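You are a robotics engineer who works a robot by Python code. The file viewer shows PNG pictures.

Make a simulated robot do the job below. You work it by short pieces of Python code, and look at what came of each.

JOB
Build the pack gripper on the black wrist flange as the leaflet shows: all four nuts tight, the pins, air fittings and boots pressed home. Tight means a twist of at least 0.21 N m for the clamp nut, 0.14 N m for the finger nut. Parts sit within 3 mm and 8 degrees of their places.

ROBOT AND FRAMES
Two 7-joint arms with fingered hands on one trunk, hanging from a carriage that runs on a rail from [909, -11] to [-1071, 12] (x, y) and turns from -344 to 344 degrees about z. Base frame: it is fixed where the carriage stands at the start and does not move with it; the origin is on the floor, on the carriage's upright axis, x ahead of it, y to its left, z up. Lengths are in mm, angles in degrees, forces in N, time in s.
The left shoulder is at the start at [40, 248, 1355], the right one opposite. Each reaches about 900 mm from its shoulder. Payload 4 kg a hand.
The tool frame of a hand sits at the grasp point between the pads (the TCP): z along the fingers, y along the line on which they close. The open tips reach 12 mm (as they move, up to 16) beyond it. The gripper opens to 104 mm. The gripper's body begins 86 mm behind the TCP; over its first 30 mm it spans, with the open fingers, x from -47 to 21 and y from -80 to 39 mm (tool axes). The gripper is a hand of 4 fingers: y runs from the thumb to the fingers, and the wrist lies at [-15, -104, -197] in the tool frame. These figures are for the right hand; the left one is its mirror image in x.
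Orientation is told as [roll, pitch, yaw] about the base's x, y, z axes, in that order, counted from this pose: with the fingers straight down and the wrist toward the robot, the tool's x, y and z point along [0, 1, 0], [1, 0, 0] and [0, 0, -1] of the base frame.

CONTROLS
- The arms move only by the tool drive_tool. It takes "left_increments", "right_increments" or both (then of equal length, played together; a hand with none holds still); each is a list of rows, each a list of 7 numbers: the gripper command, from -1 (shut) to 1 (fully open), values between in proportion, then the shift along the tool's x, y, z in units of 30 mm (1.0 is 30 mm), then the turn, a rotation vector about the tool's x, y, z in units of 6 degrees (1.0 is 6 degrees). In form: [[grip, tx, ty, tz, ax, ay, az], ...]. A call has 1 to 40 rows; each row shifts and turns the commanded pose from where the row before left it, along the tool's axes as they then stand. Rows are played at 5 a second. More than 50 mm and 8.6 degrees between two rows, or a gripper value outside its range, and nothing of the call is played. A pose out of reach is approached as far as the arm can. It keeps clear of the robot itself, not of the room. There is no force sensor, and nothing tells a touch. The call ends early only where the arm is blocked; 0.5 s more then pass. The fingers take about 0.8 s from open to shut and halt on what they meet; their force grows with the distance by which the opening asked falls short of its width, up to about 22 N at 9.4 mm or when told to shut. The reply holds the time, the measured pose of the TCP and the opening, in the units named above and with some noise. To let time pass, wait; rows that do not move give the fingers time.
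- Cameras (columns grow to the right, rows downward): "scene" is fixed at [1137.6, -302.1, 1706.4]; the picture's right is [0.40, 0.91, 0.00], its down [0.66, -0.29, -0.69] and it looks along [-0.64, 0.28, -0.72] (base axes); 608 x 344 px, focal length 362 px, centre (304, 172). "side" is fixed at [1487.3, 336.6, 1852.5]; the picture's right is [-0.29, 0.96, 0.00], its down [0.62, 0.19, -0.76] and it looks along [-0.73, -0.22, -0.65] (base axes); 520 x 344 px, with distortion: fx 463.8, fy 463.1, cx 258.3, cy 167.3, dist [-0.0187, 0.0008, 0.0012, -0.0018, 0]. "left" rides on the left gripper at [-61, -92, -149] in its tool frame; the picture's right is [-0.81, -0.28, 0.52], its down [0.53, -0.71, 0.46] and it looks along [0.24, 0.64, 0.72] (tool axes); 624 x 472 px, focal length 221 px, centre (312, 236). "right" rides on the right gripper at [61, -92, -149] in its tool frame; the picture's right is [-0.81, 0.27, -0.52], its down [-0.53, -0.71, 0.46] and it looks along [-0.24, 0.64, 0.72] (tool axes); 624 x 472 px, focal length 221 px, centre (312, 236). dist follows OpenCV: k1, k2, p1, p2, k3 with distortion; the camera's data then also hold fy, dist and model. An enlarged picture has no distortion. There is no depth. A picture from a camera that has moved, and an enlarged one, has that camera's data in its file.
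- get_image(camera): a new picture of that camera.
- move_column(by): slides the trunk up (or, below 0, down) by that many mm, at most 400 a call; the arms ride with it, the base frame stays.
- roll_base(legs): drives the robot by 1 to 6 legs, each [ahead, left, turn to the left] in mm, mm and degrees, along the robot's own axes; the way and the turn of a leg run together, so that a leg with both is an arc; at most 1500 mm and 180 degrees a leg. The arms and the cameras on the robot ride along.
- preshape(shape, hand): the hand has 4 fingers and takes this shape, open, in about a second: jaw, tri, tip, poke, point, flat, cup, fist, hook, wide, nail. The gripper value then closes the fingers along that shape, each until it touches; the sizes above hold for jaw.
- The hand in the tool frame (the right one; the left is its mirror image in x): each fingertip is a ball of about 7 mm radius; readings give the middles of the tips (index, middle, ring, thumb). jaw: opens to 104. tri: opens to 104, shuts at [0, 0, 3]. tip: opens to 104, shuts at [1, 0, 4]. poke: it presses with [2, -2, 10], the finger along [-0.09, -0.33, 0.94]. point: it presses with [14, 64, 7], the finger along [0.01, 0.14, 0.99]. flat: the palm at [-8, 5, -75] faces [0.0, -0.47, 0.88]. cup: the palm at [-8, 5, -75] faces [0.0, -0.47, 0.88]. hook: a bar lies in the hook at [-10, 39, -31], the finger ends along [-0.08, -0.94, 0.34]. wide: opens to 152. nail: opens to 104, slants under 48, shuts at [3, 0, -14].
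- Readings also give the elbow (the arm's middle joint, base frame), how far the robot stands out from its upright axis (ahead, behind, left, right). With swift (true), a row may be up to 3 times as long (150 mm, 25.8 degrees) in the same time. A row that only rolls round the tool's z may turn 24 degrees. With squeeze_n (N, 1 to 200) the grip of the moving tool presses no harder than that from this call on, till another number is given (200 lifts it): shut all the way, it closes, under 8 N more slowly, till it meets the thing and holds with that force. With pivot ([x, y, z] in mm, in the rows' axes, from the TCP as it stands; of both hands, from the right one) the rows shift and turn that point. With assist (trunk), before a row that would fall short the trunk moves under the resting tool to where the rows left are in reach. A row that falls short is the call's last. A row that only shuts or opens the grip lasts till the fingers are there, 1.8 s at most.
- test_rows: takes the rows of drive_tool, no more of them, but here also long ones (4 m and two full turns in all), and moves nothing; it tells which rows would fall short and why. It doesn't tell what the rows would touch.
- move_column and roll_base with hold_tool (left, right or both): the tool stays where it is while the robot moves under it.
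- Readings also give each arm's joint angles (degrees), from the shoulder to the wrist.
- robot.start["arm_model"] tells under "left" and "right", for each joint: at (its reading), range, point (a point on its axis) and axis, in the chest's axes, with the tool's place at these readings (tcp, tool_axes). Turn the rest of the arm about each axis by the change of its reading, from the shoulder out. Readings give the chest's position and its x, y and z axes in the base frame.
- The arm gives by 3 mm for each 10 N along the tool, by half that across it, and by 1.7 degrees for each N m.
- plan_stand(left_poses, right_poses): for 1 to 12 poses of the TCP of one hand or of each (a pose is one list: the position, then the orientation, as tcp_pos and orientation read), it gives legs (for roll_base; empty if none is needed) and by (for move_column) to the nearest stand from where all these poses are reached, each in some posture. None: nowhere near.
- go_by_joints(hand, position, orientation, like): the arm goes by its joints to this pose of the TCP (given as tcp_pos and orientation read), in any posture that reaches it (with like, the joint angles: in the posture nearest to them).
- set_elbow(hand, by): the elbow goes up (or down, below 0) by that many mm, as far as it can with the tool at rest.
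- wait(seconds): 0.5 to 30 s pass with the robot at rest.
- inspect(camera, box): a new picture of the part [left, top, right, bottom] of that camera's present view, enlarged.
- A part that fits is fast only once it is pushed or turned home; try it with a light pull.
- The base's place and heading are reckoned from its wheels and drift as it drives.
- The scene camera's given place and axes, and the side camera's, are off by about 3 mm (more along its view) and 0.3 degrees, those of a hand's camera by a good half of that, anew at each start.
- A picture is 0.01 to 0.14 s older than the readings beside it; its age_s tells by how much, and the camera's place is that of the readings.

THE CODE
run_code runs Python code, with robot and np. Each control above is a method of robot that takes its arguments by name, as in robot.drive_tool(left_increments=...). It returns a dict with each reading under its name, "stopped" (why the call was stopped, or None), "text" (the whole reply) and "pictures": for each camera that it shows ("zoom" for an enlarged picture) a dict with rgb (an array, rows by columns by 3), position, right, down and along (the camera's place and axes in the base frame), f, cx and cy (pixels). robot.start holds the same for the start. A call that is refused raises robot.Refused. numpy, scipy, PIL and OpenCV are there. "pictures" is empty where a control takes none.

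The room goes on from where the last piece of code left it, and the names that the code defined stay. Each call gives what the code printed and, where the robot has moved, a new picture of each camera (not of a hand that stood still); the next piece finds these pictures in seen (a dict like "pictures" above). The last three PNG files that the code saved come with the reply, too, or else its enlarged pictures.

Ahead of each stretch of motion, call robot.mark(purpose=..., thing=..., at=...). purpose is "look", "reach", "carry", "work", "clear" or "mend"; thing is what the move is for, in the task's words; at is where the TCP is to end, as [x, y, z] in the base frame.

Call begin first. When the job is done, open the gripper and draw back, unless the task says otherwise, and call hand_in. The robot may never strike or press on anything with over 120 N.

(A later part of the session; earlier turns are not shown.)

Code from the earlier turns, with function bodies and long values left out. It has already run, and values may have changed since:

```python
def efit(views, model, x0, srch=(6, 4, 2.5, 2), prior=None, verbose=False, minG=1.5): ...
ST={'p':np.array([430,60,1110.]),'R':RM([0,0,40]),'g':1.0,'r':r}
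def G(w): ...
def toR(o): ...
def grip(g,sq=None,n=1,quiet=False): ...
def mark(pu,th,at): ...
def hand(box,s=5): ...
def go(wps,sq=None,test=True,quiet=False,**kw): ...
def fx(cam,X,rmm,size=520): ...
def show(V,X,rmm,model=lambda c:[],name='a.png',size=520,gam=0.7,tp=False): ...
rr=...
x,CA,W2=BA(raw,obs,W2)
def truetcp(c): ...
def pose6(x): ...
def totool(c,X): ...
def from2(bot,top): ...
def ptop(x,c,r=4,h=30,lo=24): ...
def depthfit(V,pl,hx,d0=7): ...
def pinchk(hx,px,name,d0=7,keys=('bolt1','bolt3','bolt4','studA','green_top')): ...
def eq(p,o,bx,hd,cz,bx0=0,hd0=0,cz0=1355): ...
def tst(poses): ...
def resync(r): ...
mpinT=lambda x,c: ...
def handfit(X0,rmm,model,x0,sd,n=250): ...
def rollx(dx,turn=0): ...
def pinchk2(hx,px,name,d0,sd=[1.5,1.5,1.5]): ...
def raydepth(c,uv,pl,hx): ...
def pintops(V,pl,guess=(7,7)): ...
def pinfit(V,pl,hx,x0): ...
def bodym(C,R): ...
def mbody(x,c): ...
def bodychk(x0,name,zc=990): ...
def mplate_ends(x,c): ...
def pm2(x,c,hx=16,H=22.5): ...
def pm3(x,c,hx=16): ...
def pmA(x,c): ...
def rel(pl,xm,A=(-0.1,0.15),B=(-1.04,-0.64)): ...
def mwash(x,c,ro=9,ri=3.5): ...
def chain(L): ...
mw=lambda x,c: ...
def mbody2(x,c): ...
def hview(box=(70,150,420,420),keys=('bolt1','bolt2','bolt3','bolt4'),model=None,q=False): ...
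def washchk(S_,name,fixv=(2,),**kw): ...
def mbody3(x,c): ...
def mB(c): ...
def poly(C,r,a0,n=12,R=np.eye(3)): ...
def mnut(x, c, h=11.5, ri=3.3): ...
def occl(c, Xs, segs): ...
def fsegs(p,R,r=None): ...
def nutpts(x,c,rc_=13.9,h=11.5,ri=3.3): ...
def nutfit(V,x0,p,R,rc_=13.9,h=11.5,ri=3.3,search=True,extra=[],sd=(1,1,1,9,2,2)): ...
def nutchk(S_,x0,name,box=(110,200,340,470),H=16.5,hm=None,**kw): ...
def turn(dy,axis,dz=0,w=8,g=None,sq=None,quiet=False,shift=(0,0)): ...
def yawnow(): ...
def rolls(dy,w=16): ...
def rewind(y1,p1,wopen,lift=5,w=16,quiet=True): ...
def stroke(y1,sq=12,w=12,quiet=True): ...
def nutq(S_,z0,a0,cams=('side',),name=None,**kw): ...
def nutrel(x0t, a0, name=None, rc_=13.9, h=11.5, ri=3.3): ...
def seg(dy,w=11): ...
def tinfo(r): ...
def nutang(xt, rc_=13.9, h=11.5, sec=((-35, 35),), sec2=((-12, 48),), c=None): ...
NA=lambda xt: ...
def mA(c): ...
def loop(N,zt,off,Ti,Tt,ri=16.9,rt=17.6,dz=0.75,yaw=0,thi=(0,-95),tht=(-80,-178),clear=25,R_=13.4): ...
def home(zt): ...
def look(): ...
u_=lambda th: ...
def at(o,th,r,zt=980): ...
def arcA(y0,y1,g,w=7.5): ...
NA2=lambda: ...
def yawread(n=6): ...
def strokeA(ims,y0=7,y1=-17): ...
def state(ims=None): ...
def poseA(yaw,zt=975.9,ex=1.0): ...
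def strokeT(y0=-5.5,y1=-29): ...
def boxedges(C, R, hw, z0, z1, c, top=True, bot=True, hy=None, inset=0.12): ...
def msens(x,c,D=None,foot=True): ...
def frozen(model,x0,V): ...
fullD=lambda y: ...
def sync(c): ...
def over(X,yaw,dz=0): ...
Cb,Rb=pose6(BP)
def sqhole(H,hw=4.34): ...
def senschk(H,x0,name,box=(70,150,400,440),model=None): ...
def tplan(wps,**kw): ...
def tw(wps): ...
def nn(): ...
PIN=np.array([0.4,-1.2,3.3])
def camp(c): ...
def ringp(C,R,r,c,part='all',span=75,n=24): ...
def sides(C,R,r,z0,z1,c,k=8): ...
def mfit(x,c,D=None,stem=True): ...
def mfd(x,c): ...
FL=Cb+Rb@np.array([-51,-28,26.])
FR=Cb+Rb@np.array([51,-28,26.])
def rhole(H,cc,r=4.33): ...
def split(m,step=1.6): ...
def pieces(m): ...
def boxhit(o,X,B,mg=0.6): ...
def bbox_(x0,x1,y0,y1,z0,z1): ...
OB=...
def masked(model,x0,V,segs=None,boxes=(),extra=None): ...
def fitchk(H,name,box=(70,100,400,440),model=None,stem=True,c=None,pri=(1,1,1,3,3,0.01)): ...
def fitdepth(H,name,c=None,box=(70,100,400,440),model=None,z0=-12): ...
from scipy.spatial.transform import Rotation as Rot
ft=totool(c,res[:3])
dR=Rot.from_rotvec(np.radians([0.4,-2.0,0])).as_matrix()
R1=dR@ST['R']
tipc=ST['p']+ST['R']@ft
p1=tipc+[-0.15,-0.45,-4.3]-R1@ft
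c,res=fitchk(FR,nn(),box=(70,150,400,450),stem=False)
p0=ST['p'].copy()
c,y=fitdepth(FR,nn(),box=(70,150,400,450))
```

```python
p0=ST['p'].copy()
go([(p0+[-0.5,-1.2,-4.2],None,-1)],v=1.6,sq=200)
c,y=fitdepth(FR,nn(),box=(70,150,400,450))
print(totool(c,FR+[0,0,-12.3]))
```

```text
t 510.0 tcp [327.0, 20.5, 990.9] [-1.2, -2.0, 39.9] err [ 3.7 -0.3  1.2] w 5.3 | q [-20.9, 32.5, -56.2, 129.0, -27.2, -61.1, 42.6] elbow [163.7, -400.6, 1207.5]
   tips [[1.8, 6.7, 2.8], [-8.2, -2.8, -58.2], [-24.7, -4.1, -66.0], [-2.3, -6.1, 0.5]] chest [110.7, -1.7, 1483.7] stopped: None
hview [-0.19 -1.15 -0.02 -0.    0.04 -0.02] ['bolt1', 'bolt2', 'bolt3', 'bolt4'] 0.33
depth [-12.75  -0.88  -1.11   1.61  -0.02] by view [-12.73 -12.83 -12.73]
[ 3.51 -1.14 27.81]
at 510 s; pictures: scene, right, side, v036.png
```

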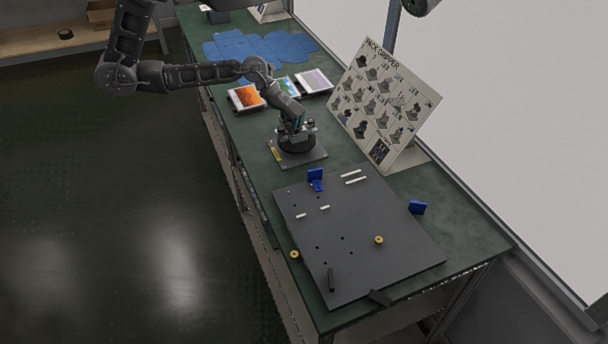

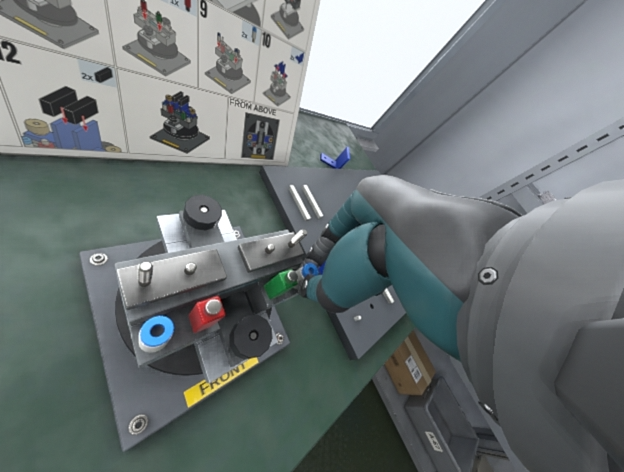

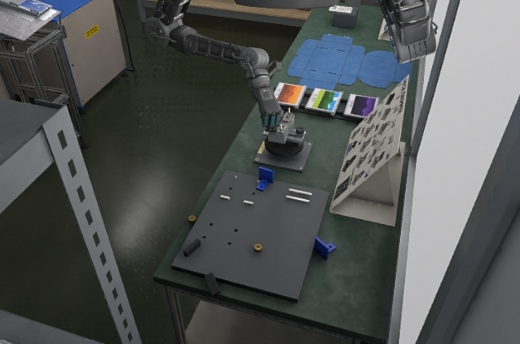

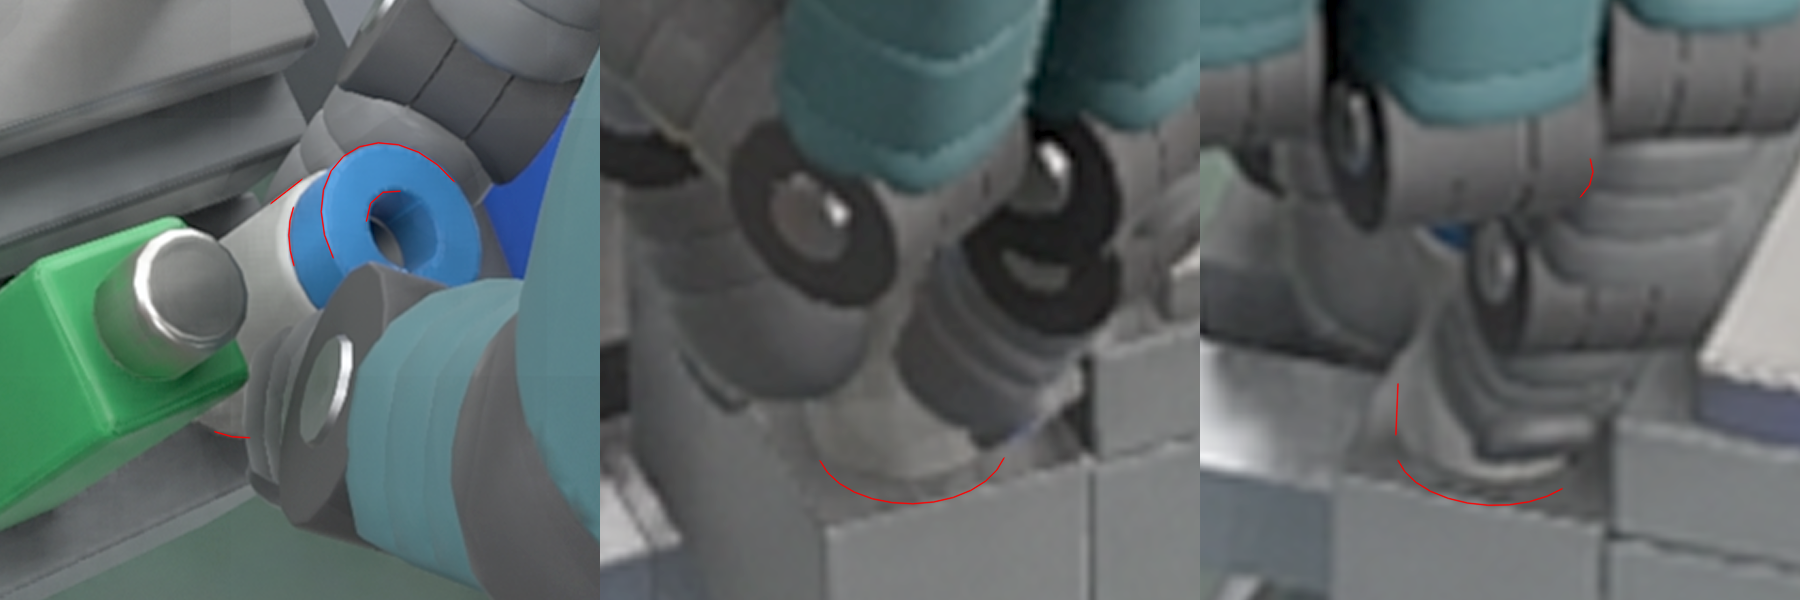

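```python
p0=ST['p'].copy()
pt_,Rt_=truetcp(c)
print(pt_,p0)
p1=p0+[0.0,1.0,7.0]
go([(p0+[0,0.5,2],None,G(18)),(p1,None,G(18))],sq=4,v=4)
c=hview((70,150,400,450),model=mA); print(totool(c,FR+[0,0,17.5]),truetcp(c)[0])
show([c,fx('scene',FR+[0,0,12],36),fx('side',FR+[0,0,12],36)],FR+[0,0,14],26,name=nn(),size=520)
```

```text
[326.21  19.56 991.35] [323.28  20.84 989.73]
t 511.1 tcp [323.6, 20.0, 995.4] [-1.1, -1.8, 39.9] err [ 0.3 -1.8 -1.3] w 17.8 | q [-21.0, 32.4, -56.3, 129.8, -26.9, -61.9, 42.1] elbow [163.7, -400.6, 1207.5]
   tips [[0.7, 16.7, 4.2], [-9.3, -4.4, -50.1], [-24.7, -6.2, -57.6], [-1.3, -16.3, 2.9]] chest [110.3, -1.5, 1483.7] stopped: None
hview [ 0.06  0.4  -0.14  0.01  0.03 -0.02] ['bolt1', 'bolt2', 'bolt3', 'bolt4'] 0.31
[0.45 0.52 2.18] [324.02  21.   995.41]
at 512 s; pictures: scene, right, side, v037.png
```

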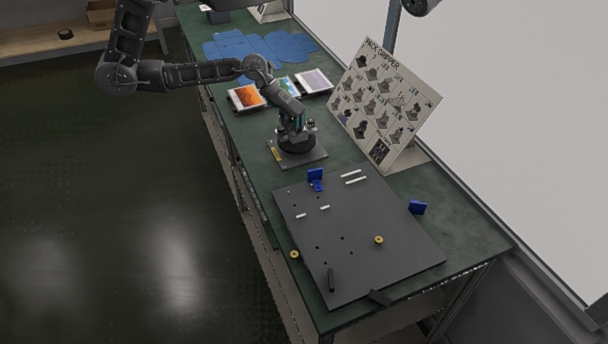

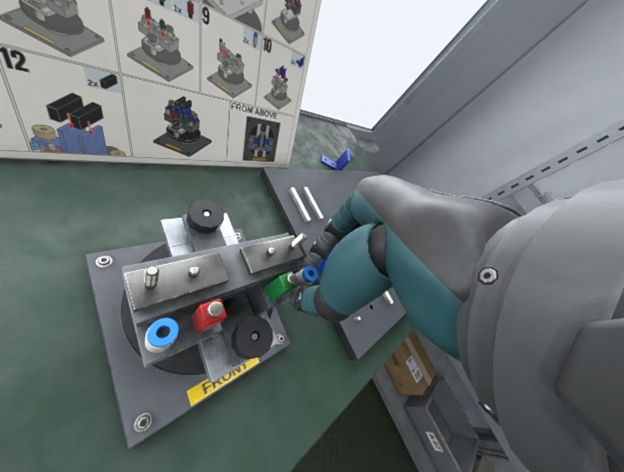

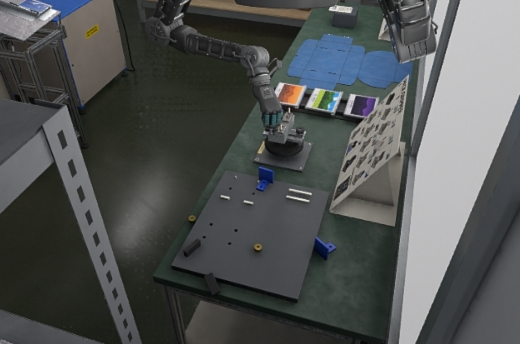

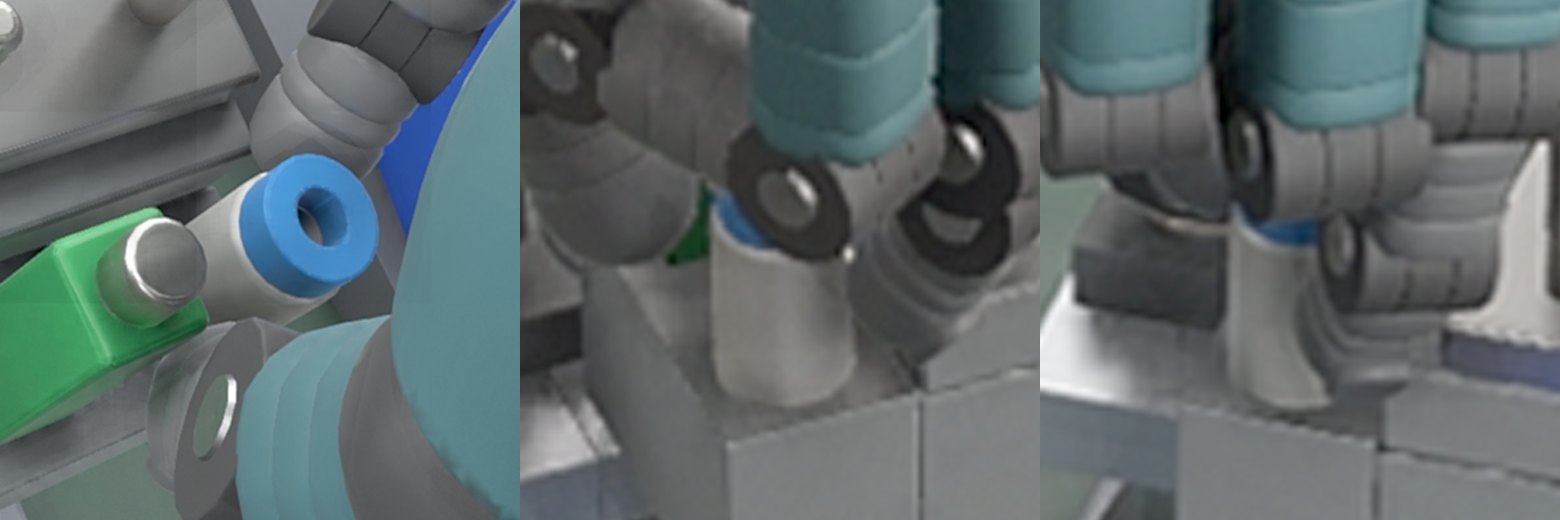

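```python
p0=ST['p'].copy()
go([(p0+[0.6,0.5,0],None,G(18))],sq=4,quiet=True) if False else None
grip(-1,4,n=2)
go([(p0+[0.5,0.4,5.0],None,-1)],v=2)
c,y=fitdepth(FR,nn(),box=(70,150,400,450),z0=-11.5)
print(totool(c,FR+[0,0,17.5]),truetcp(c)[0])
```

```text
t 513.5 tcp [323.8, 19.8, 995.3] [-1.1, -1.8, 39.9] err [ 0.5 -2.  -1.4] w 3.5 | q [-21.0, 32.5, -56.3, 129.9, -26.9, -61.9, 42.1] elbow [163.7, -400.6, 1207.5]
   tips [[1.2, 9.9, 2.9], [-9.3, -4.4, -48.5], [-25.1, -6.6, -57.3], [0.2, -8.2, 3.5]] chest [110.2, -1.4, 1483.7] stopped: None
t 514.7 tcp [325.4, 20.2, 1000.2] [-1.0, -1.9, 39.9] err [ 1.6 -2.  -1.5] w 4.5 | q [-21.0, 32.5, -56.3, 130.6, -26.7, -62.5, 41.7] elbow [165.4, -403.8, 1210.4]
   tips [[1.2, 9.9, 2.9], [-9.5, -3.7, -53.2], [-24.5, -6.4, -62.3], [0.2, -8.2, 3.5]] chest [110.2, -1.5, 1483.7] stopped: None
hview [-0.45 -0.2  -0.06  0.06 -0.01  0.  ] ['bolt1', 'bolt2', 'bolt3', 'bolt4'] 0.48
depth [-11.6   -0.28  -0.05   0.01   0.07] by view [-11.62 -11.68 -11.51]
[0.73 0.51 7.29] [ 324.02   20.75 1000.52]
at 515 s; pictures: scene, right, side, v038.png
```

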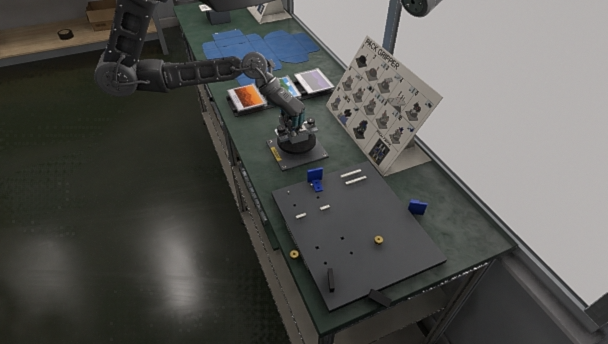

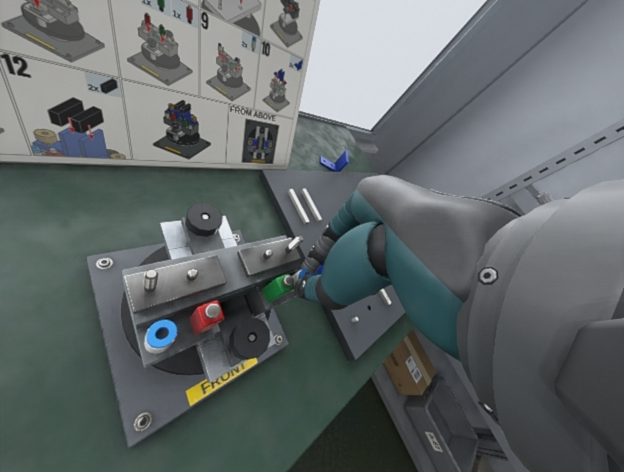

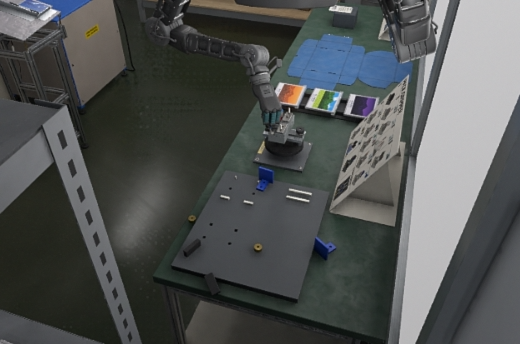

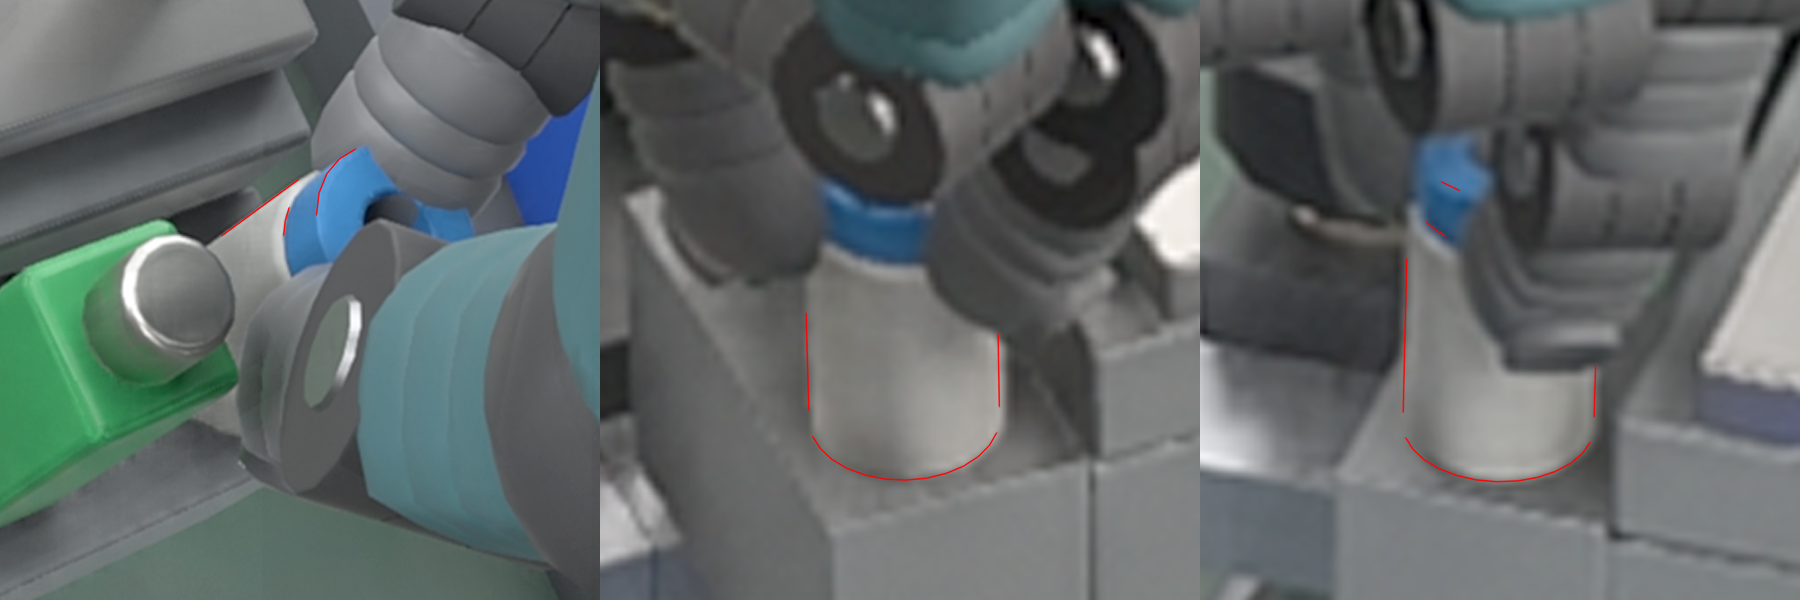

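```python
Vs=[c,fx('scene',FL+[0,0,12],36),fx('side',FL+[0,0,12],36)]
pt_,Rt_=truetcp(c)
x0=np.r_[FL+[0,0,-12],0,0,0]
md=masked(lambda x,cc:mfit(x,cc,stem=False),x0,Vs,fsegs(pt_,Rt_),OB)
for v in Vs:
    print(efit([v],md,x0,prior=[0.05,0.05,3,0.2,0.2,0.01])[:3]-FL)
rr=efit(Vs,md,x0,prior=[0.3,0.3,3,0.5,0.5,0.01]); print(rr[:3]-FL)
show(Vs,FL+[0,0,12],22,lambda cc:md(rr,cc),name=nn(),size=600)
# top ring of the white body only, both fittings, scene view
def ringonly(H):
    return lambda x,cc: ringp(H+[0,0,x[0]+32.8],Rb,6.53,cc,'front',25)
def botonly(H):
    return lambda x,cc: ringp(H+[0,0,x[0]+12.3],Rb,7.03,cc,'front',50)
vR=fx('scene',FR+[0,0,12],36)
print('R top ring',efit([vR],ringonly(FR),np.array([-12.]),prior=[3]),'R bottom',efit([vR],botonly(FR),np.array([-12.]),prior=[3]))
print('L top ring',efit([Vs[1]],ringonly(FL),np.array([-12.]),prior=[3]))
```

```text
[  0.45   0.11 -12.06]
Traceback (most recent call last):
  File "code231", line 6, in <module>
    print(efit([v],md,x0,prior=[0.05,0.05,3,0.2,0.2,0.01])[:3]-FL)
          ~~~~^^^^^^^^^^^^^^^^^^^^^^^^^^^^^^^^^^^^^^^^^^^^
  File "code17", line 37, in efit
    X,Tn=samp(model(x,c)); E.append(edges(c,X,Tn,s*c.get('k',1),minG))
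         ~~~~^^^^^^^^^^^^
  File "code17", line 30, in samp
    return np.vstack(Xs),np.vstack(Ts)
           ~~~~~~~~~^^^^
ValueError: need at least one array to concatenate
at 515 s; pictures: 3861_zoom.png, 3862_zoom.png
```

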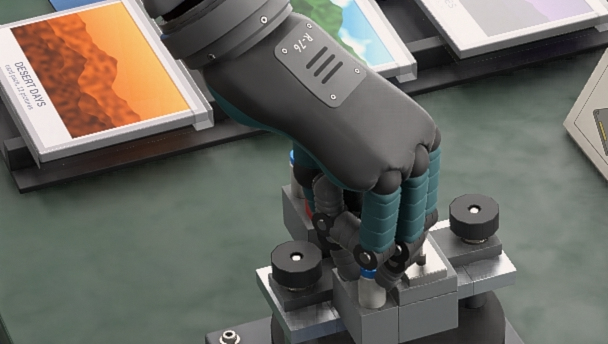

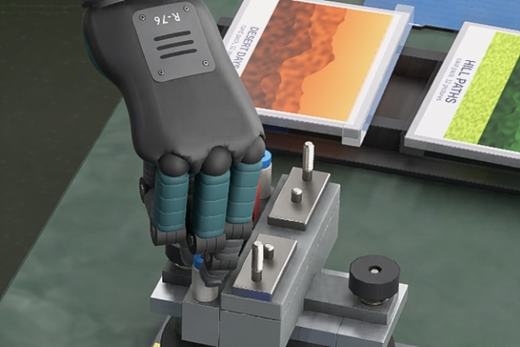

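```python
p0=ST['p'].copy()
go([(p0+[0.2,-0.8,-7.0],None,-1)],v=2.2,sq=18)
c,y=fitdepth(FR,nn(),box=(70,150,400,450),z0=-11.6)
print(totool(c,FR+[0,0,17.5]),truetcp(c)[0])
```

```text
t 516.1 tcp [325.4, 20.6, 1000.5] [-1.1, -2.3, 39.8] err [ 1.4 -0.8  5.8] w 3.5 | q [-21.2, 32.5, -56.1, 130.4, -27.2, -61.9, 42.1] elbow [161.1, -401.3, 1210.5]
   tips [[1.9, 8.5, 3.0], [-8.9, -2.8, -57.1], [-24.2, -5.5, -64.8], [-1.5, -7.8, 2.9]] chest [110.4, -2.0, 1483.8] stopped: None
hview [-0.56 -0.53 -0.49  0.03 -0.03 -0.02] ['bolt1', 'bolt2', 'bolt3', 'bolt4'] 0.36
depth [-11.37  -0.05  -1.23   0.48   0.07] by view [-11.33 -11.45 -11.34]
[ 2.32 -0.22  6.68] [325.56  19.97 999.96]
at 516 s; pictures: scene, side, v039.png
```

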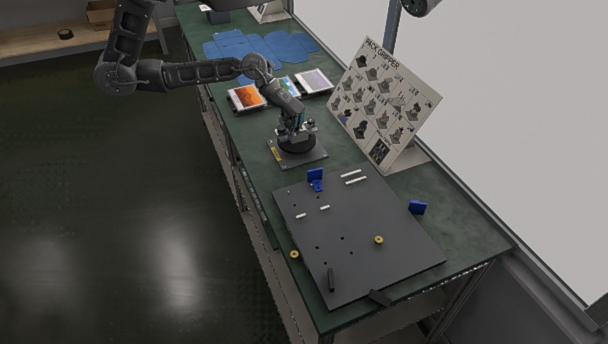

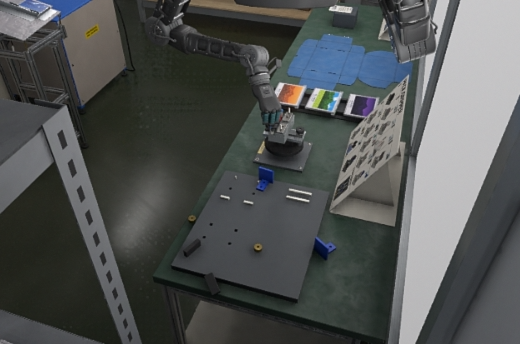

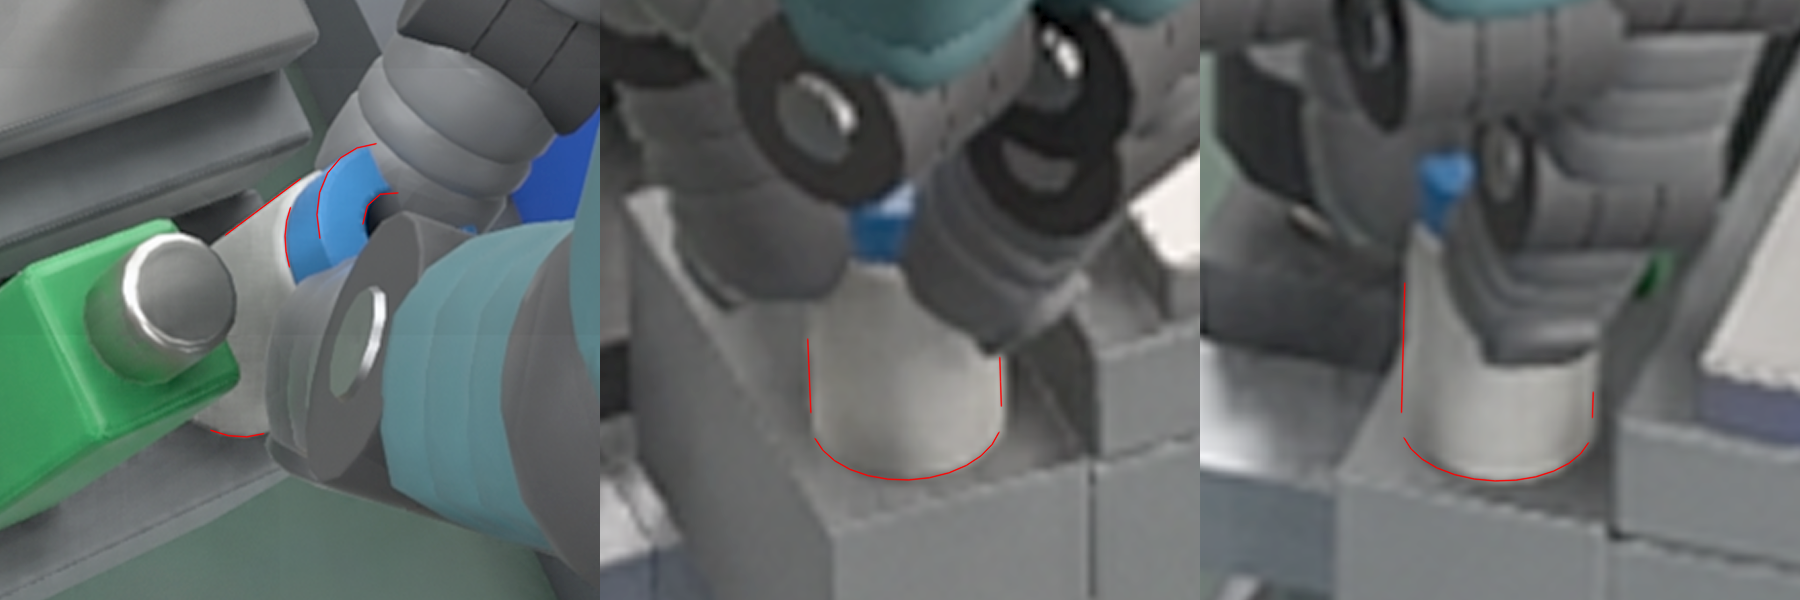

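```python
X1=np.array([462,36,895.]);X2=np.array([660,268,880.])
Vf1=[CA['f1'],fx('scene',X1,52),fx('side',X1,52)]
Vf2=[fx('scene',X2,52),fx('side',X2,52)]
show(Vf1,X1,50,name=nn(),size=620)
ch=hand((300,130,380,200),6)
show([ch]+Vf2,X2,50,name=nn(),size=620)
```

```text
at 516 s; pictures: v040.png, v041.png
```

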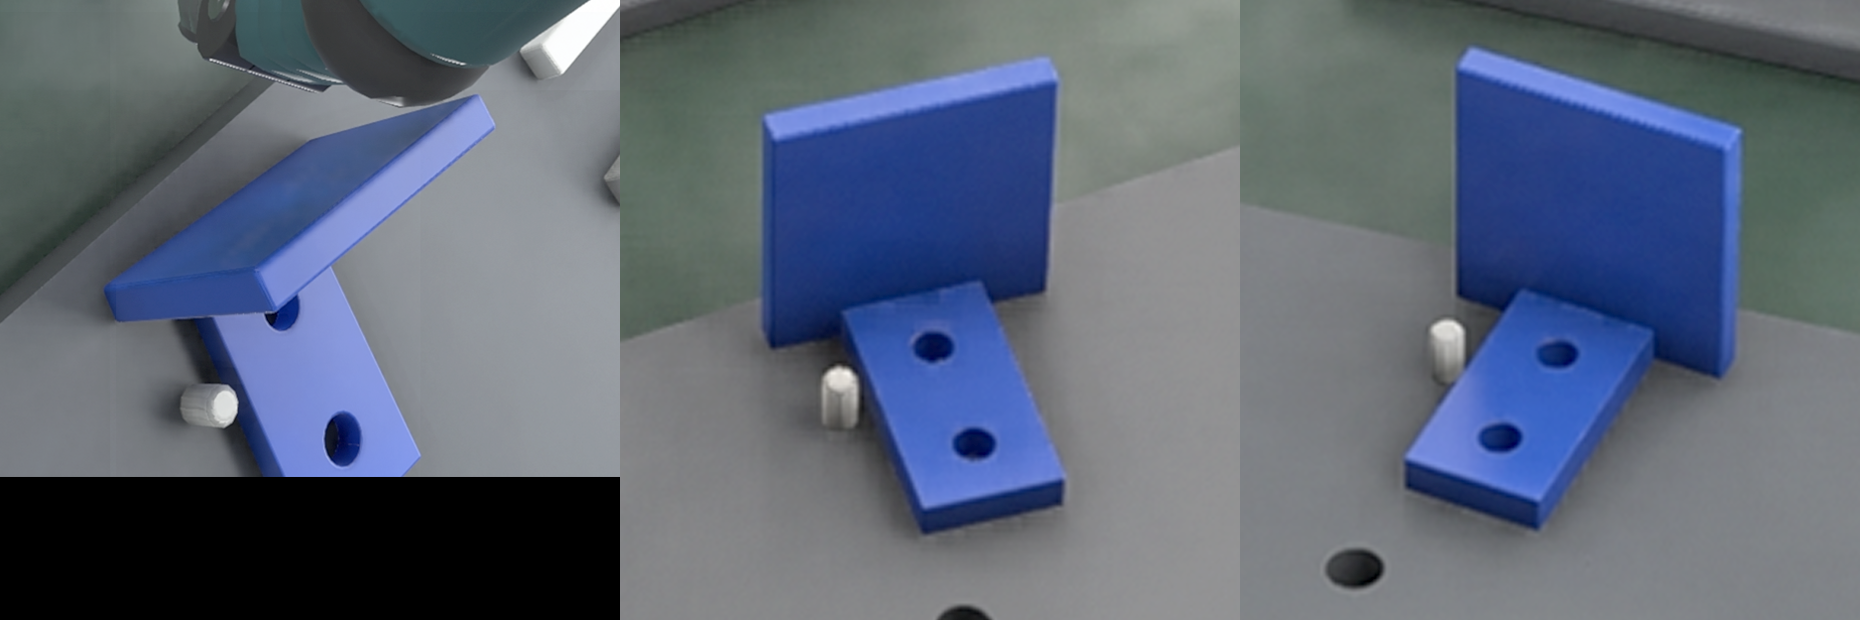

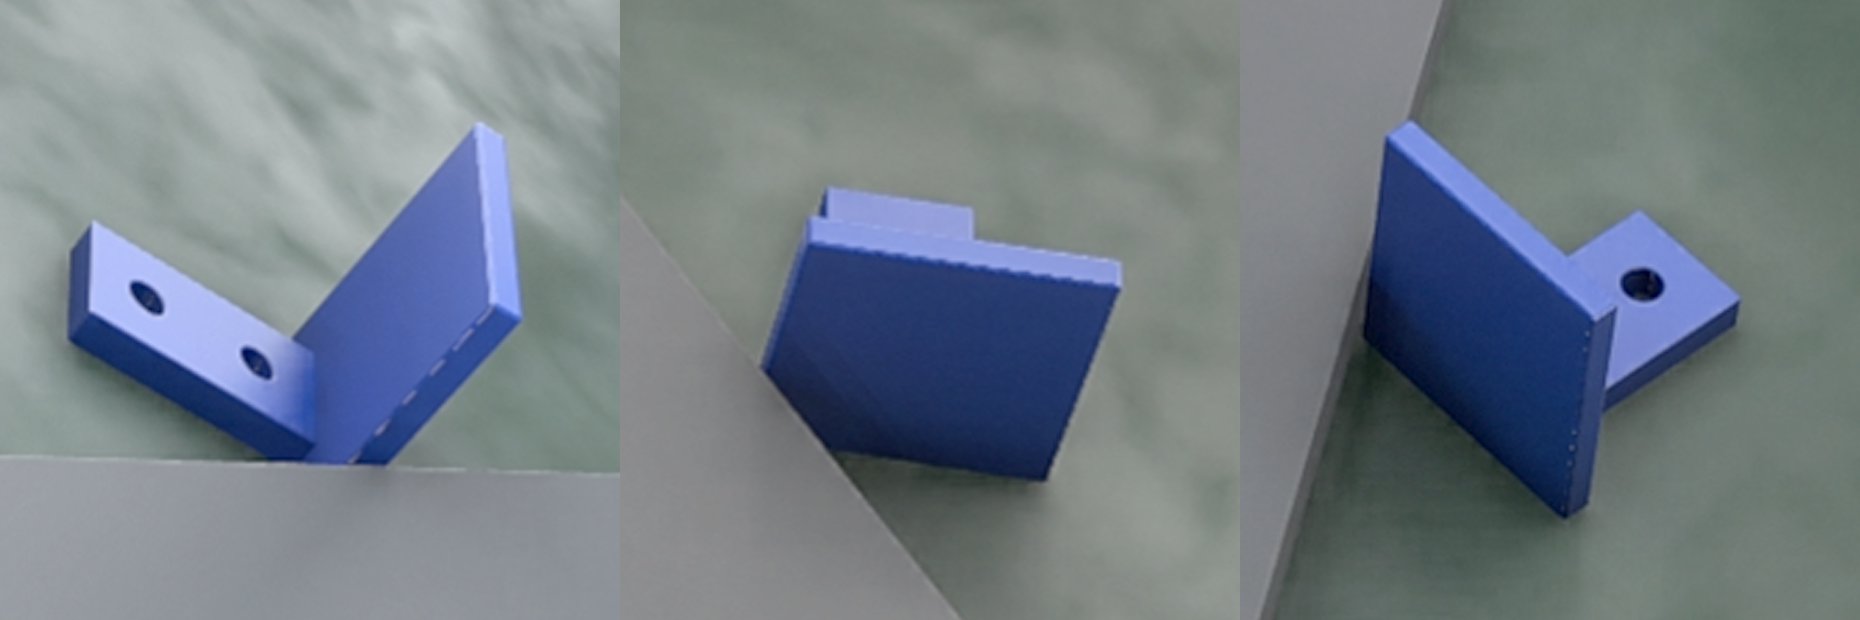

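```python
def vboxe(C,R,lo,hi,c,k=5,inset=0.1,skip=()):
    """visible edges of a box"""
    lo=np.array(lo,float);hi=np.array(hi,float); o=R.T@(camp(c)-C)
    fv={}
    for ax in range(3):
        fv[(ax,0)]=o[ax]<lo[ax]; fv[(ax,1)]=o[ax]>hi[ax]
    out=[]
    for ax in range(3):
        a,b=[i for i in range(3) if i!=ax]
        for sa in (0,1):
            for sb in (0,1):
                if (a,sa) in skip or (b,sb) in skip: continue
                if not(fv[(a,sa)] or fv[(b,sb)]): continue
                p=np.zeros(3);q=np.zeros(3)
                p[a]=q[a]=(lo,hi)[sa][a]; p[b]=q[b]=(lo,hi)[sb][b]
                L=hi[ax]-lo[ax]; p[ax]=lo[ax]+max(1.0,inset*L); q[ax]=hi[ax]-max(1.0,inset*L)
                out.append((np.array([C+R@p,C+R@q]),max(2,int(round(k*L/24)))))
    return out
BD=dict(a=10.,t=6.,w=24.,h=48.,L=34.,fw=12.,ft=6.,r=3.3,d=22.)
def mblue(x,c,D=None,kk=None):
    D=D or BD; C,R=pose6(x)
    m=vbox0(C,R,(-D['a']-D['t'],-D['w'],0),(-D['a'],D['w'],D['h']),c,(2,10,10))
    m+=vbox0(C,R,(-D['a'],-D['fw'],0),(D['L'],D['fw'],D['ft']),c,(9,5,2),skip=((0,0),))
    for d in (0,D['d']): m+=ringp(C+R@np.array([d,0,D['ft']]),R,D['r'],c,n=12)
    return m
VIS={}
def vbox0(C,R,lo,hi,c,ks,skip=(),key=None):
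    lo=np.array(lo,float);hi=np.array(hi,float)
    out=[]
    for ax in range(3):
        a,b=[i for i in range(3) if i!=ax]
        for sa in (0,1):
            for sb in (0,1):
                if (a,sa) in skip or (b,sb) in skip: continue
                p=np.zeros(3);q=np.zeros(3)
                p[a]=q[a]=(lo,hi)[sa][a]; p[b]=q[b]=(lo,hi)[sb][b]
                L=hi[ax]-lo[ax]; p[ax]=lo[ax]+max(1.2,0.06*L); q[ax]=hi[ax]-max(1.2,0.06*L)
                out.append((np.array([C+R@p,C+R@q]),ks[ax]))
    return out
def blueboxes(x,D=None,mg=0.9):
    D=D or BD; C,R=pose6(x)
    def bx(lo,hi):
        lo=np.array(lo,float);hi=np.array(hi,float); return (C+R@((lo+hi)/2),R,(hi-lo)/2-mg)
    return [bx((-D['a']-D['t'],-D['w'],0),(-D['a'],D['w'],D['h'])),bx((-D['a']-2,-D['fw'],0),(D['L'],D['fw'],D['ft']))]
def selfocc(B):
    def f(v,mid):
        o=np.zeros(len(mid),bool); cp=camp(v)
        for C,R,h in B:
            o_=R.T@(cp-C); X_=(mid-C)@R; d=X_-o_
            with np.errstate(divide='ignore',invalid='ignore'):
                t1=(-(h+0.6)-o_)/d; t2=((h+0.6)-o_)/d
            tn=np.minimum(t1,t2).max(1); tf=np.maximum(t1,t2).min(1)
            o|=(tn<tf)&(tn<1)&(tf>0)
        return o
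    return f
TRAY=(np.array([634,68,869.1]),np.eye(3),np.array([201,168,9.]))
x1=np.array([461,36.8,878.1,0,0,-7.])
bk=list(BD)
def mbd(x,c): return mblue(np.r_[x[:2],878.1,0,0,x[2]],c,dict(zip(bk,x[3:])))
y0=np.r_[x1[:2],x1[5],list(BD.values())]
for it in range(2):
    md=masked(mbd,y0,Vf1,extra=selfocc(blueboxes(np.r_[y0[:2],878.1,0,0,y0[2]],dict(zip(bk,y0[3:])))))
    y0=efit(Vf1,md,y0,prior=[2,2,4,2,1,1,2,2,1,1,.5,.5],srch=(10,6,4,2.5,2)); print(y0)
show(Vf1,X1,50,lambda cc:md(y0,cc),name=nn(),size=620)
```

```text
[461.7   36.95  -7.89  12.65   5.2   23.8   50.17  32.38  11.88   7.02   3.63  22.02]
[461.69  36.95  -7.89  12.64   5.19  23.8   50.17  32.38  11.88   7.01   3.67  22.05]
at 516 s; pictures: v042.png
```

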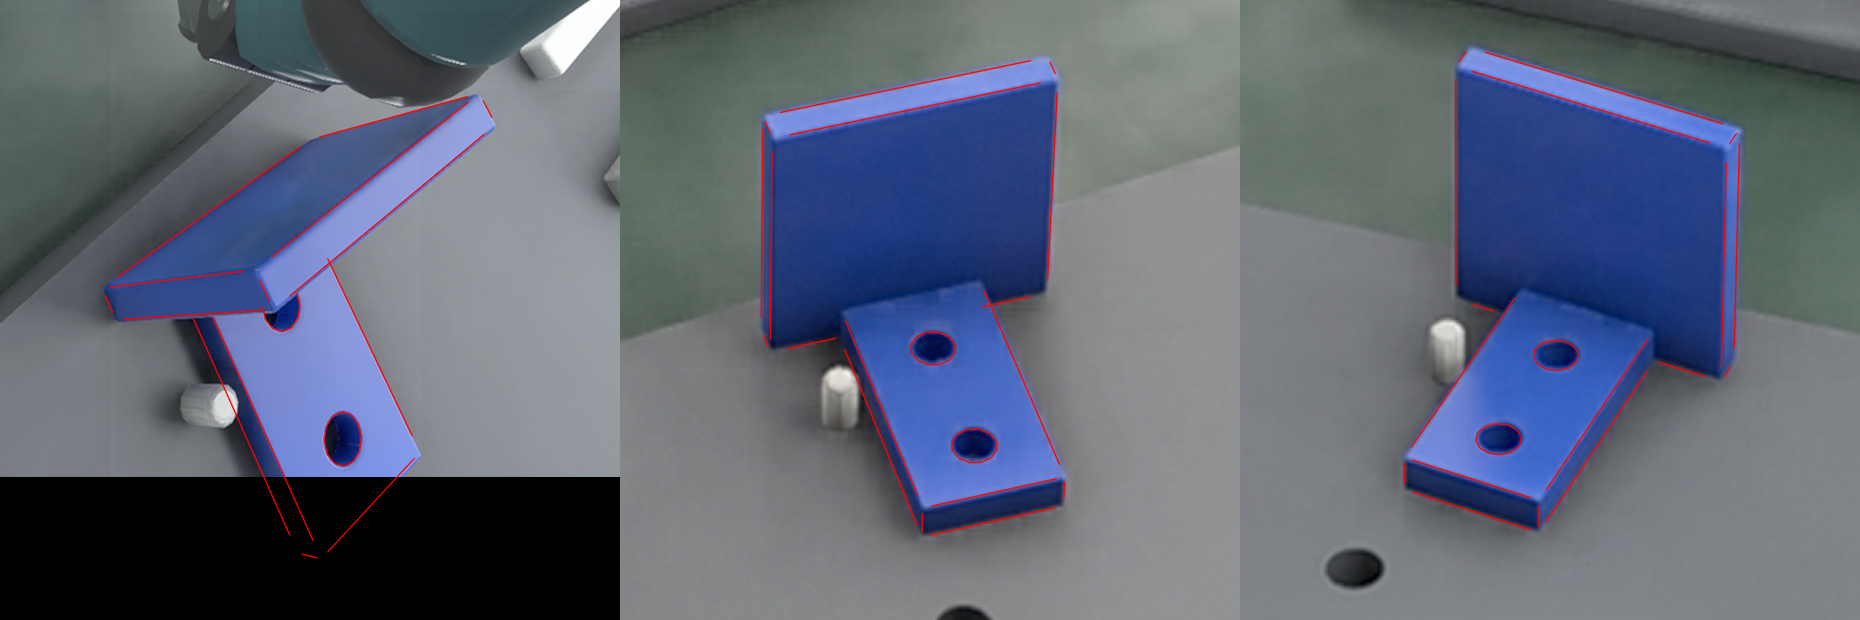

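```python
BD=dict(zip(bk,y0[3:])); BD['d']=22.0
xb1=np.r_[y0[:2],878.1,0,0,y0[2]]
C1,R1=pose6(xb1)
Gb=C1+R1@np.array([-15.2,0,40.])
yb1=xb1[5]
p0=ST['p'].copy()
ph=Gb-toR(yb1)@PIN+[0,0,26]
mark('clear','air fitting',p0+[0,0,42])
go([(p0+[0,0.8,8],None,G(17)),(p0+[2,0,42],40,G(22))],sq=200,quiet=True,ease=False,v=12)
mark('reach','blue finger',ph)
go([(np.array([400,32,1030.]),12,G(22)),(ph+[0,0,30],yb1,G(22)),(ph,yb1,G(22))])
c=hand((170,170,400,400))
Vf=[c,fx('scene',X1,52),fx('side',X1,52)]
pt_,Rt_=truetcp(c)
md=masked(mblue,xb1,Vf,fsegs(pt_,Rt_),extra=selfocc(blueboxes(xb1)))
r1=efit(Vf[1:],md,xb1,prior=[2,2,0.1,0.05,0.05,3]); r0=efit(Vf[:1],md,xb1,prior=[2,2,0.1,0.05,0.05,3])
print(r1,r0,totool(c,Gb))
show(Vf,X1+[-8,0,8],50,lambda cc:md(r1,cc),name=nn(),size=520)
```

```text
t 519.7 tcp [449.4, 36.3, 948.2] [0.1, -0.2, -8.0] err [ 1.6 -2.2  0.8] w 23.7 | q [-8.1, 12.7, -50.4, 107.2, -34.2, -82.0, 75.7] elbow [198.7, -282.6, 1163.5]
   tips [[0.6, 18.6, 4.2], [-9.1, -4.5, -46.6], [-24.9, -7.9, -55.9], [-0.3, -19.4, 2.7]] chest [110.9, -1.1, 1483.5] stopped: None
[461.56  37.03 878.11  -0.     0.01  -7.87] [461.48  37.66 878.11  -0.02   0.    -8.13] [ 1.65 -2.65 30.55]
at 520 s; pictures: scene, right, side, v043.png
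```

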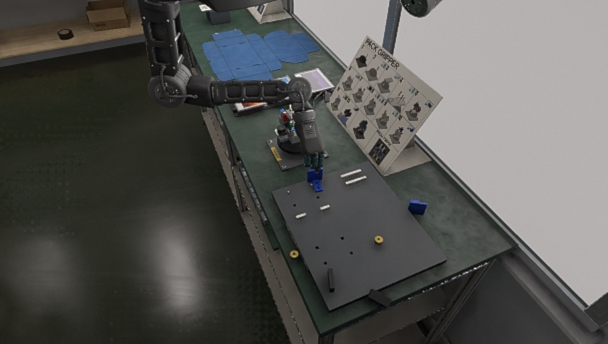

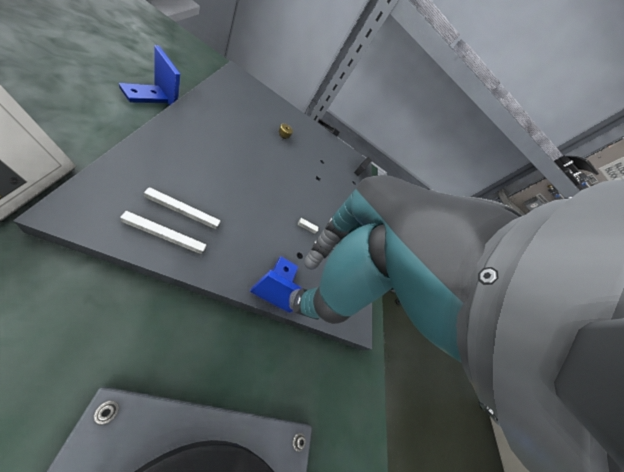

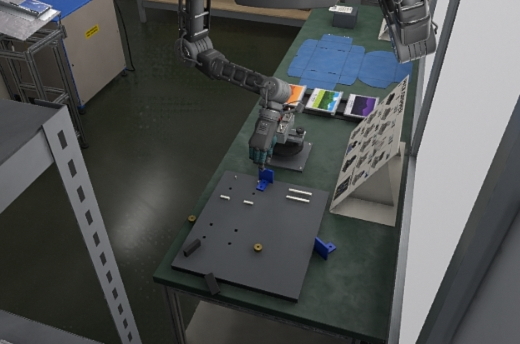

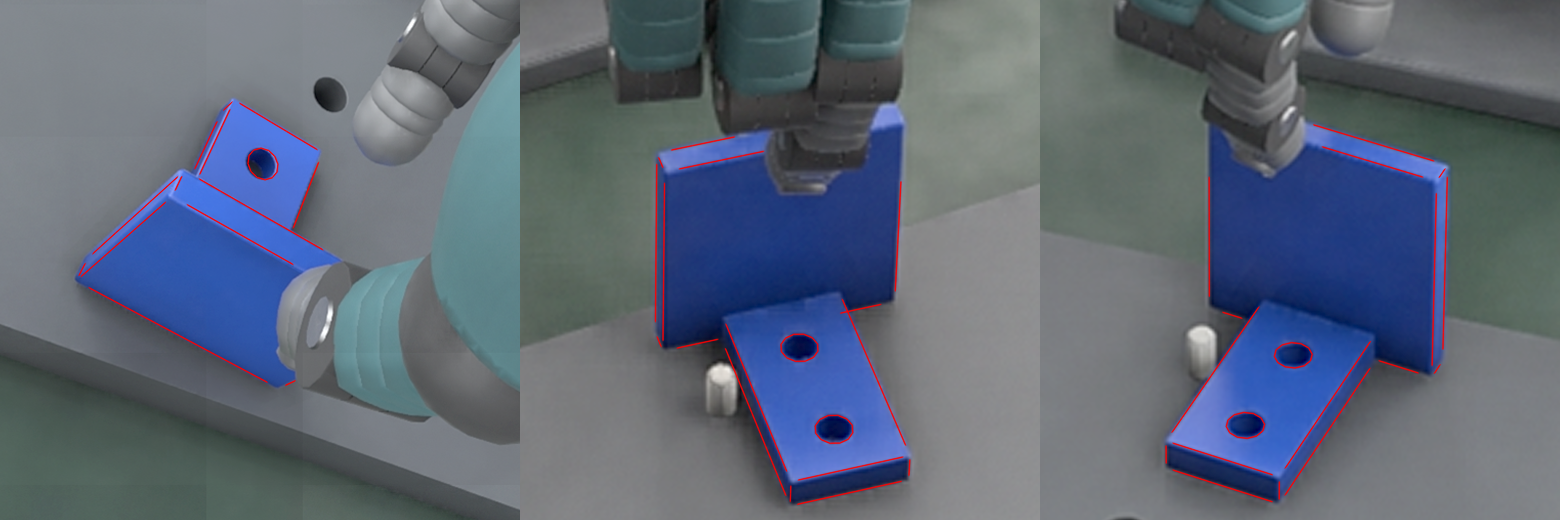

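```python
CA['f2']=hand((100,30,320,160))
d=totool(c,Gb)-np.array([0.9,-1.2,3.3])
p1=ST['p']+ST['R']@(d*[0.9,0.9,1])
go([(p1+[0,0,15],yb1,G(20)),(p1,yb1,G(14))],sq=10)
c=hand((220,230,370,370)); print(totool(c,Gb))
grip(-1,10,n=3)
c=hand((220,230,370,370))
Vf=[c,fx('scene',X1,52),fx('side',X1,52)]
pt_,Rt_=truetcp(c)
md=masked(mblue,xb1,Vf,fsegs(pt_,Rt_),extra=selfocc(blueboxes(xb1)))
r1=efit(Vf[1:],md,xb1,prior=[2,2,1,3,3,3]); print(r1,totool(c,r1[:3]))
show(Vf,X1+[-8,0,8],50,lambda cc:md(r1,cc),name=nn(),size=520)
```

```text
t 520.4 tcp [448.8, 38.1, 921.3] [0.1, -0.2, -8.0] err [ 2.2 -1.2  1.2] w 16.3 | q [-7.5, 12.4, -51.1, 102.3, -34.5, -78.8, 78.6] elbow [198.0, -283.7, 1159.2]
   tips [[1.7, 14.2, 4.5], [-9.1, -4.5, -46.6], [-24.9, -7.9, -55.9], [0.1, -14.6, 3.9]] chest [110.9, -1.0, 1483.4] stopped: None
[ 0.15 -1.33  3.69]
t 522.3 tcp [448.5, 37.7, 921.2] [0.1, -0.2, -8.0] err [ 1.9 -1.6  1.1] w 8.4 | q [-7.5, 12.5, -51.1, 102.4, -34.5, -78.8, 78.6] elbow [198.0, -283.7, 1159.2]
   tips [[0.7, 8.5, 3.2], [-7.9, -2.9, -55.7], [-25.1, -6.5, -65.1], [-0.5, -8.2, 2.8]] chest [110.8, -1.0, 1483.4] stopped: None
[462.38  37.64 878.33   0.07   0.67  -5.35] [ 1.3  14.58 43.4 ]
at 522 s; pictures: scene, right, side, v044.png
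```

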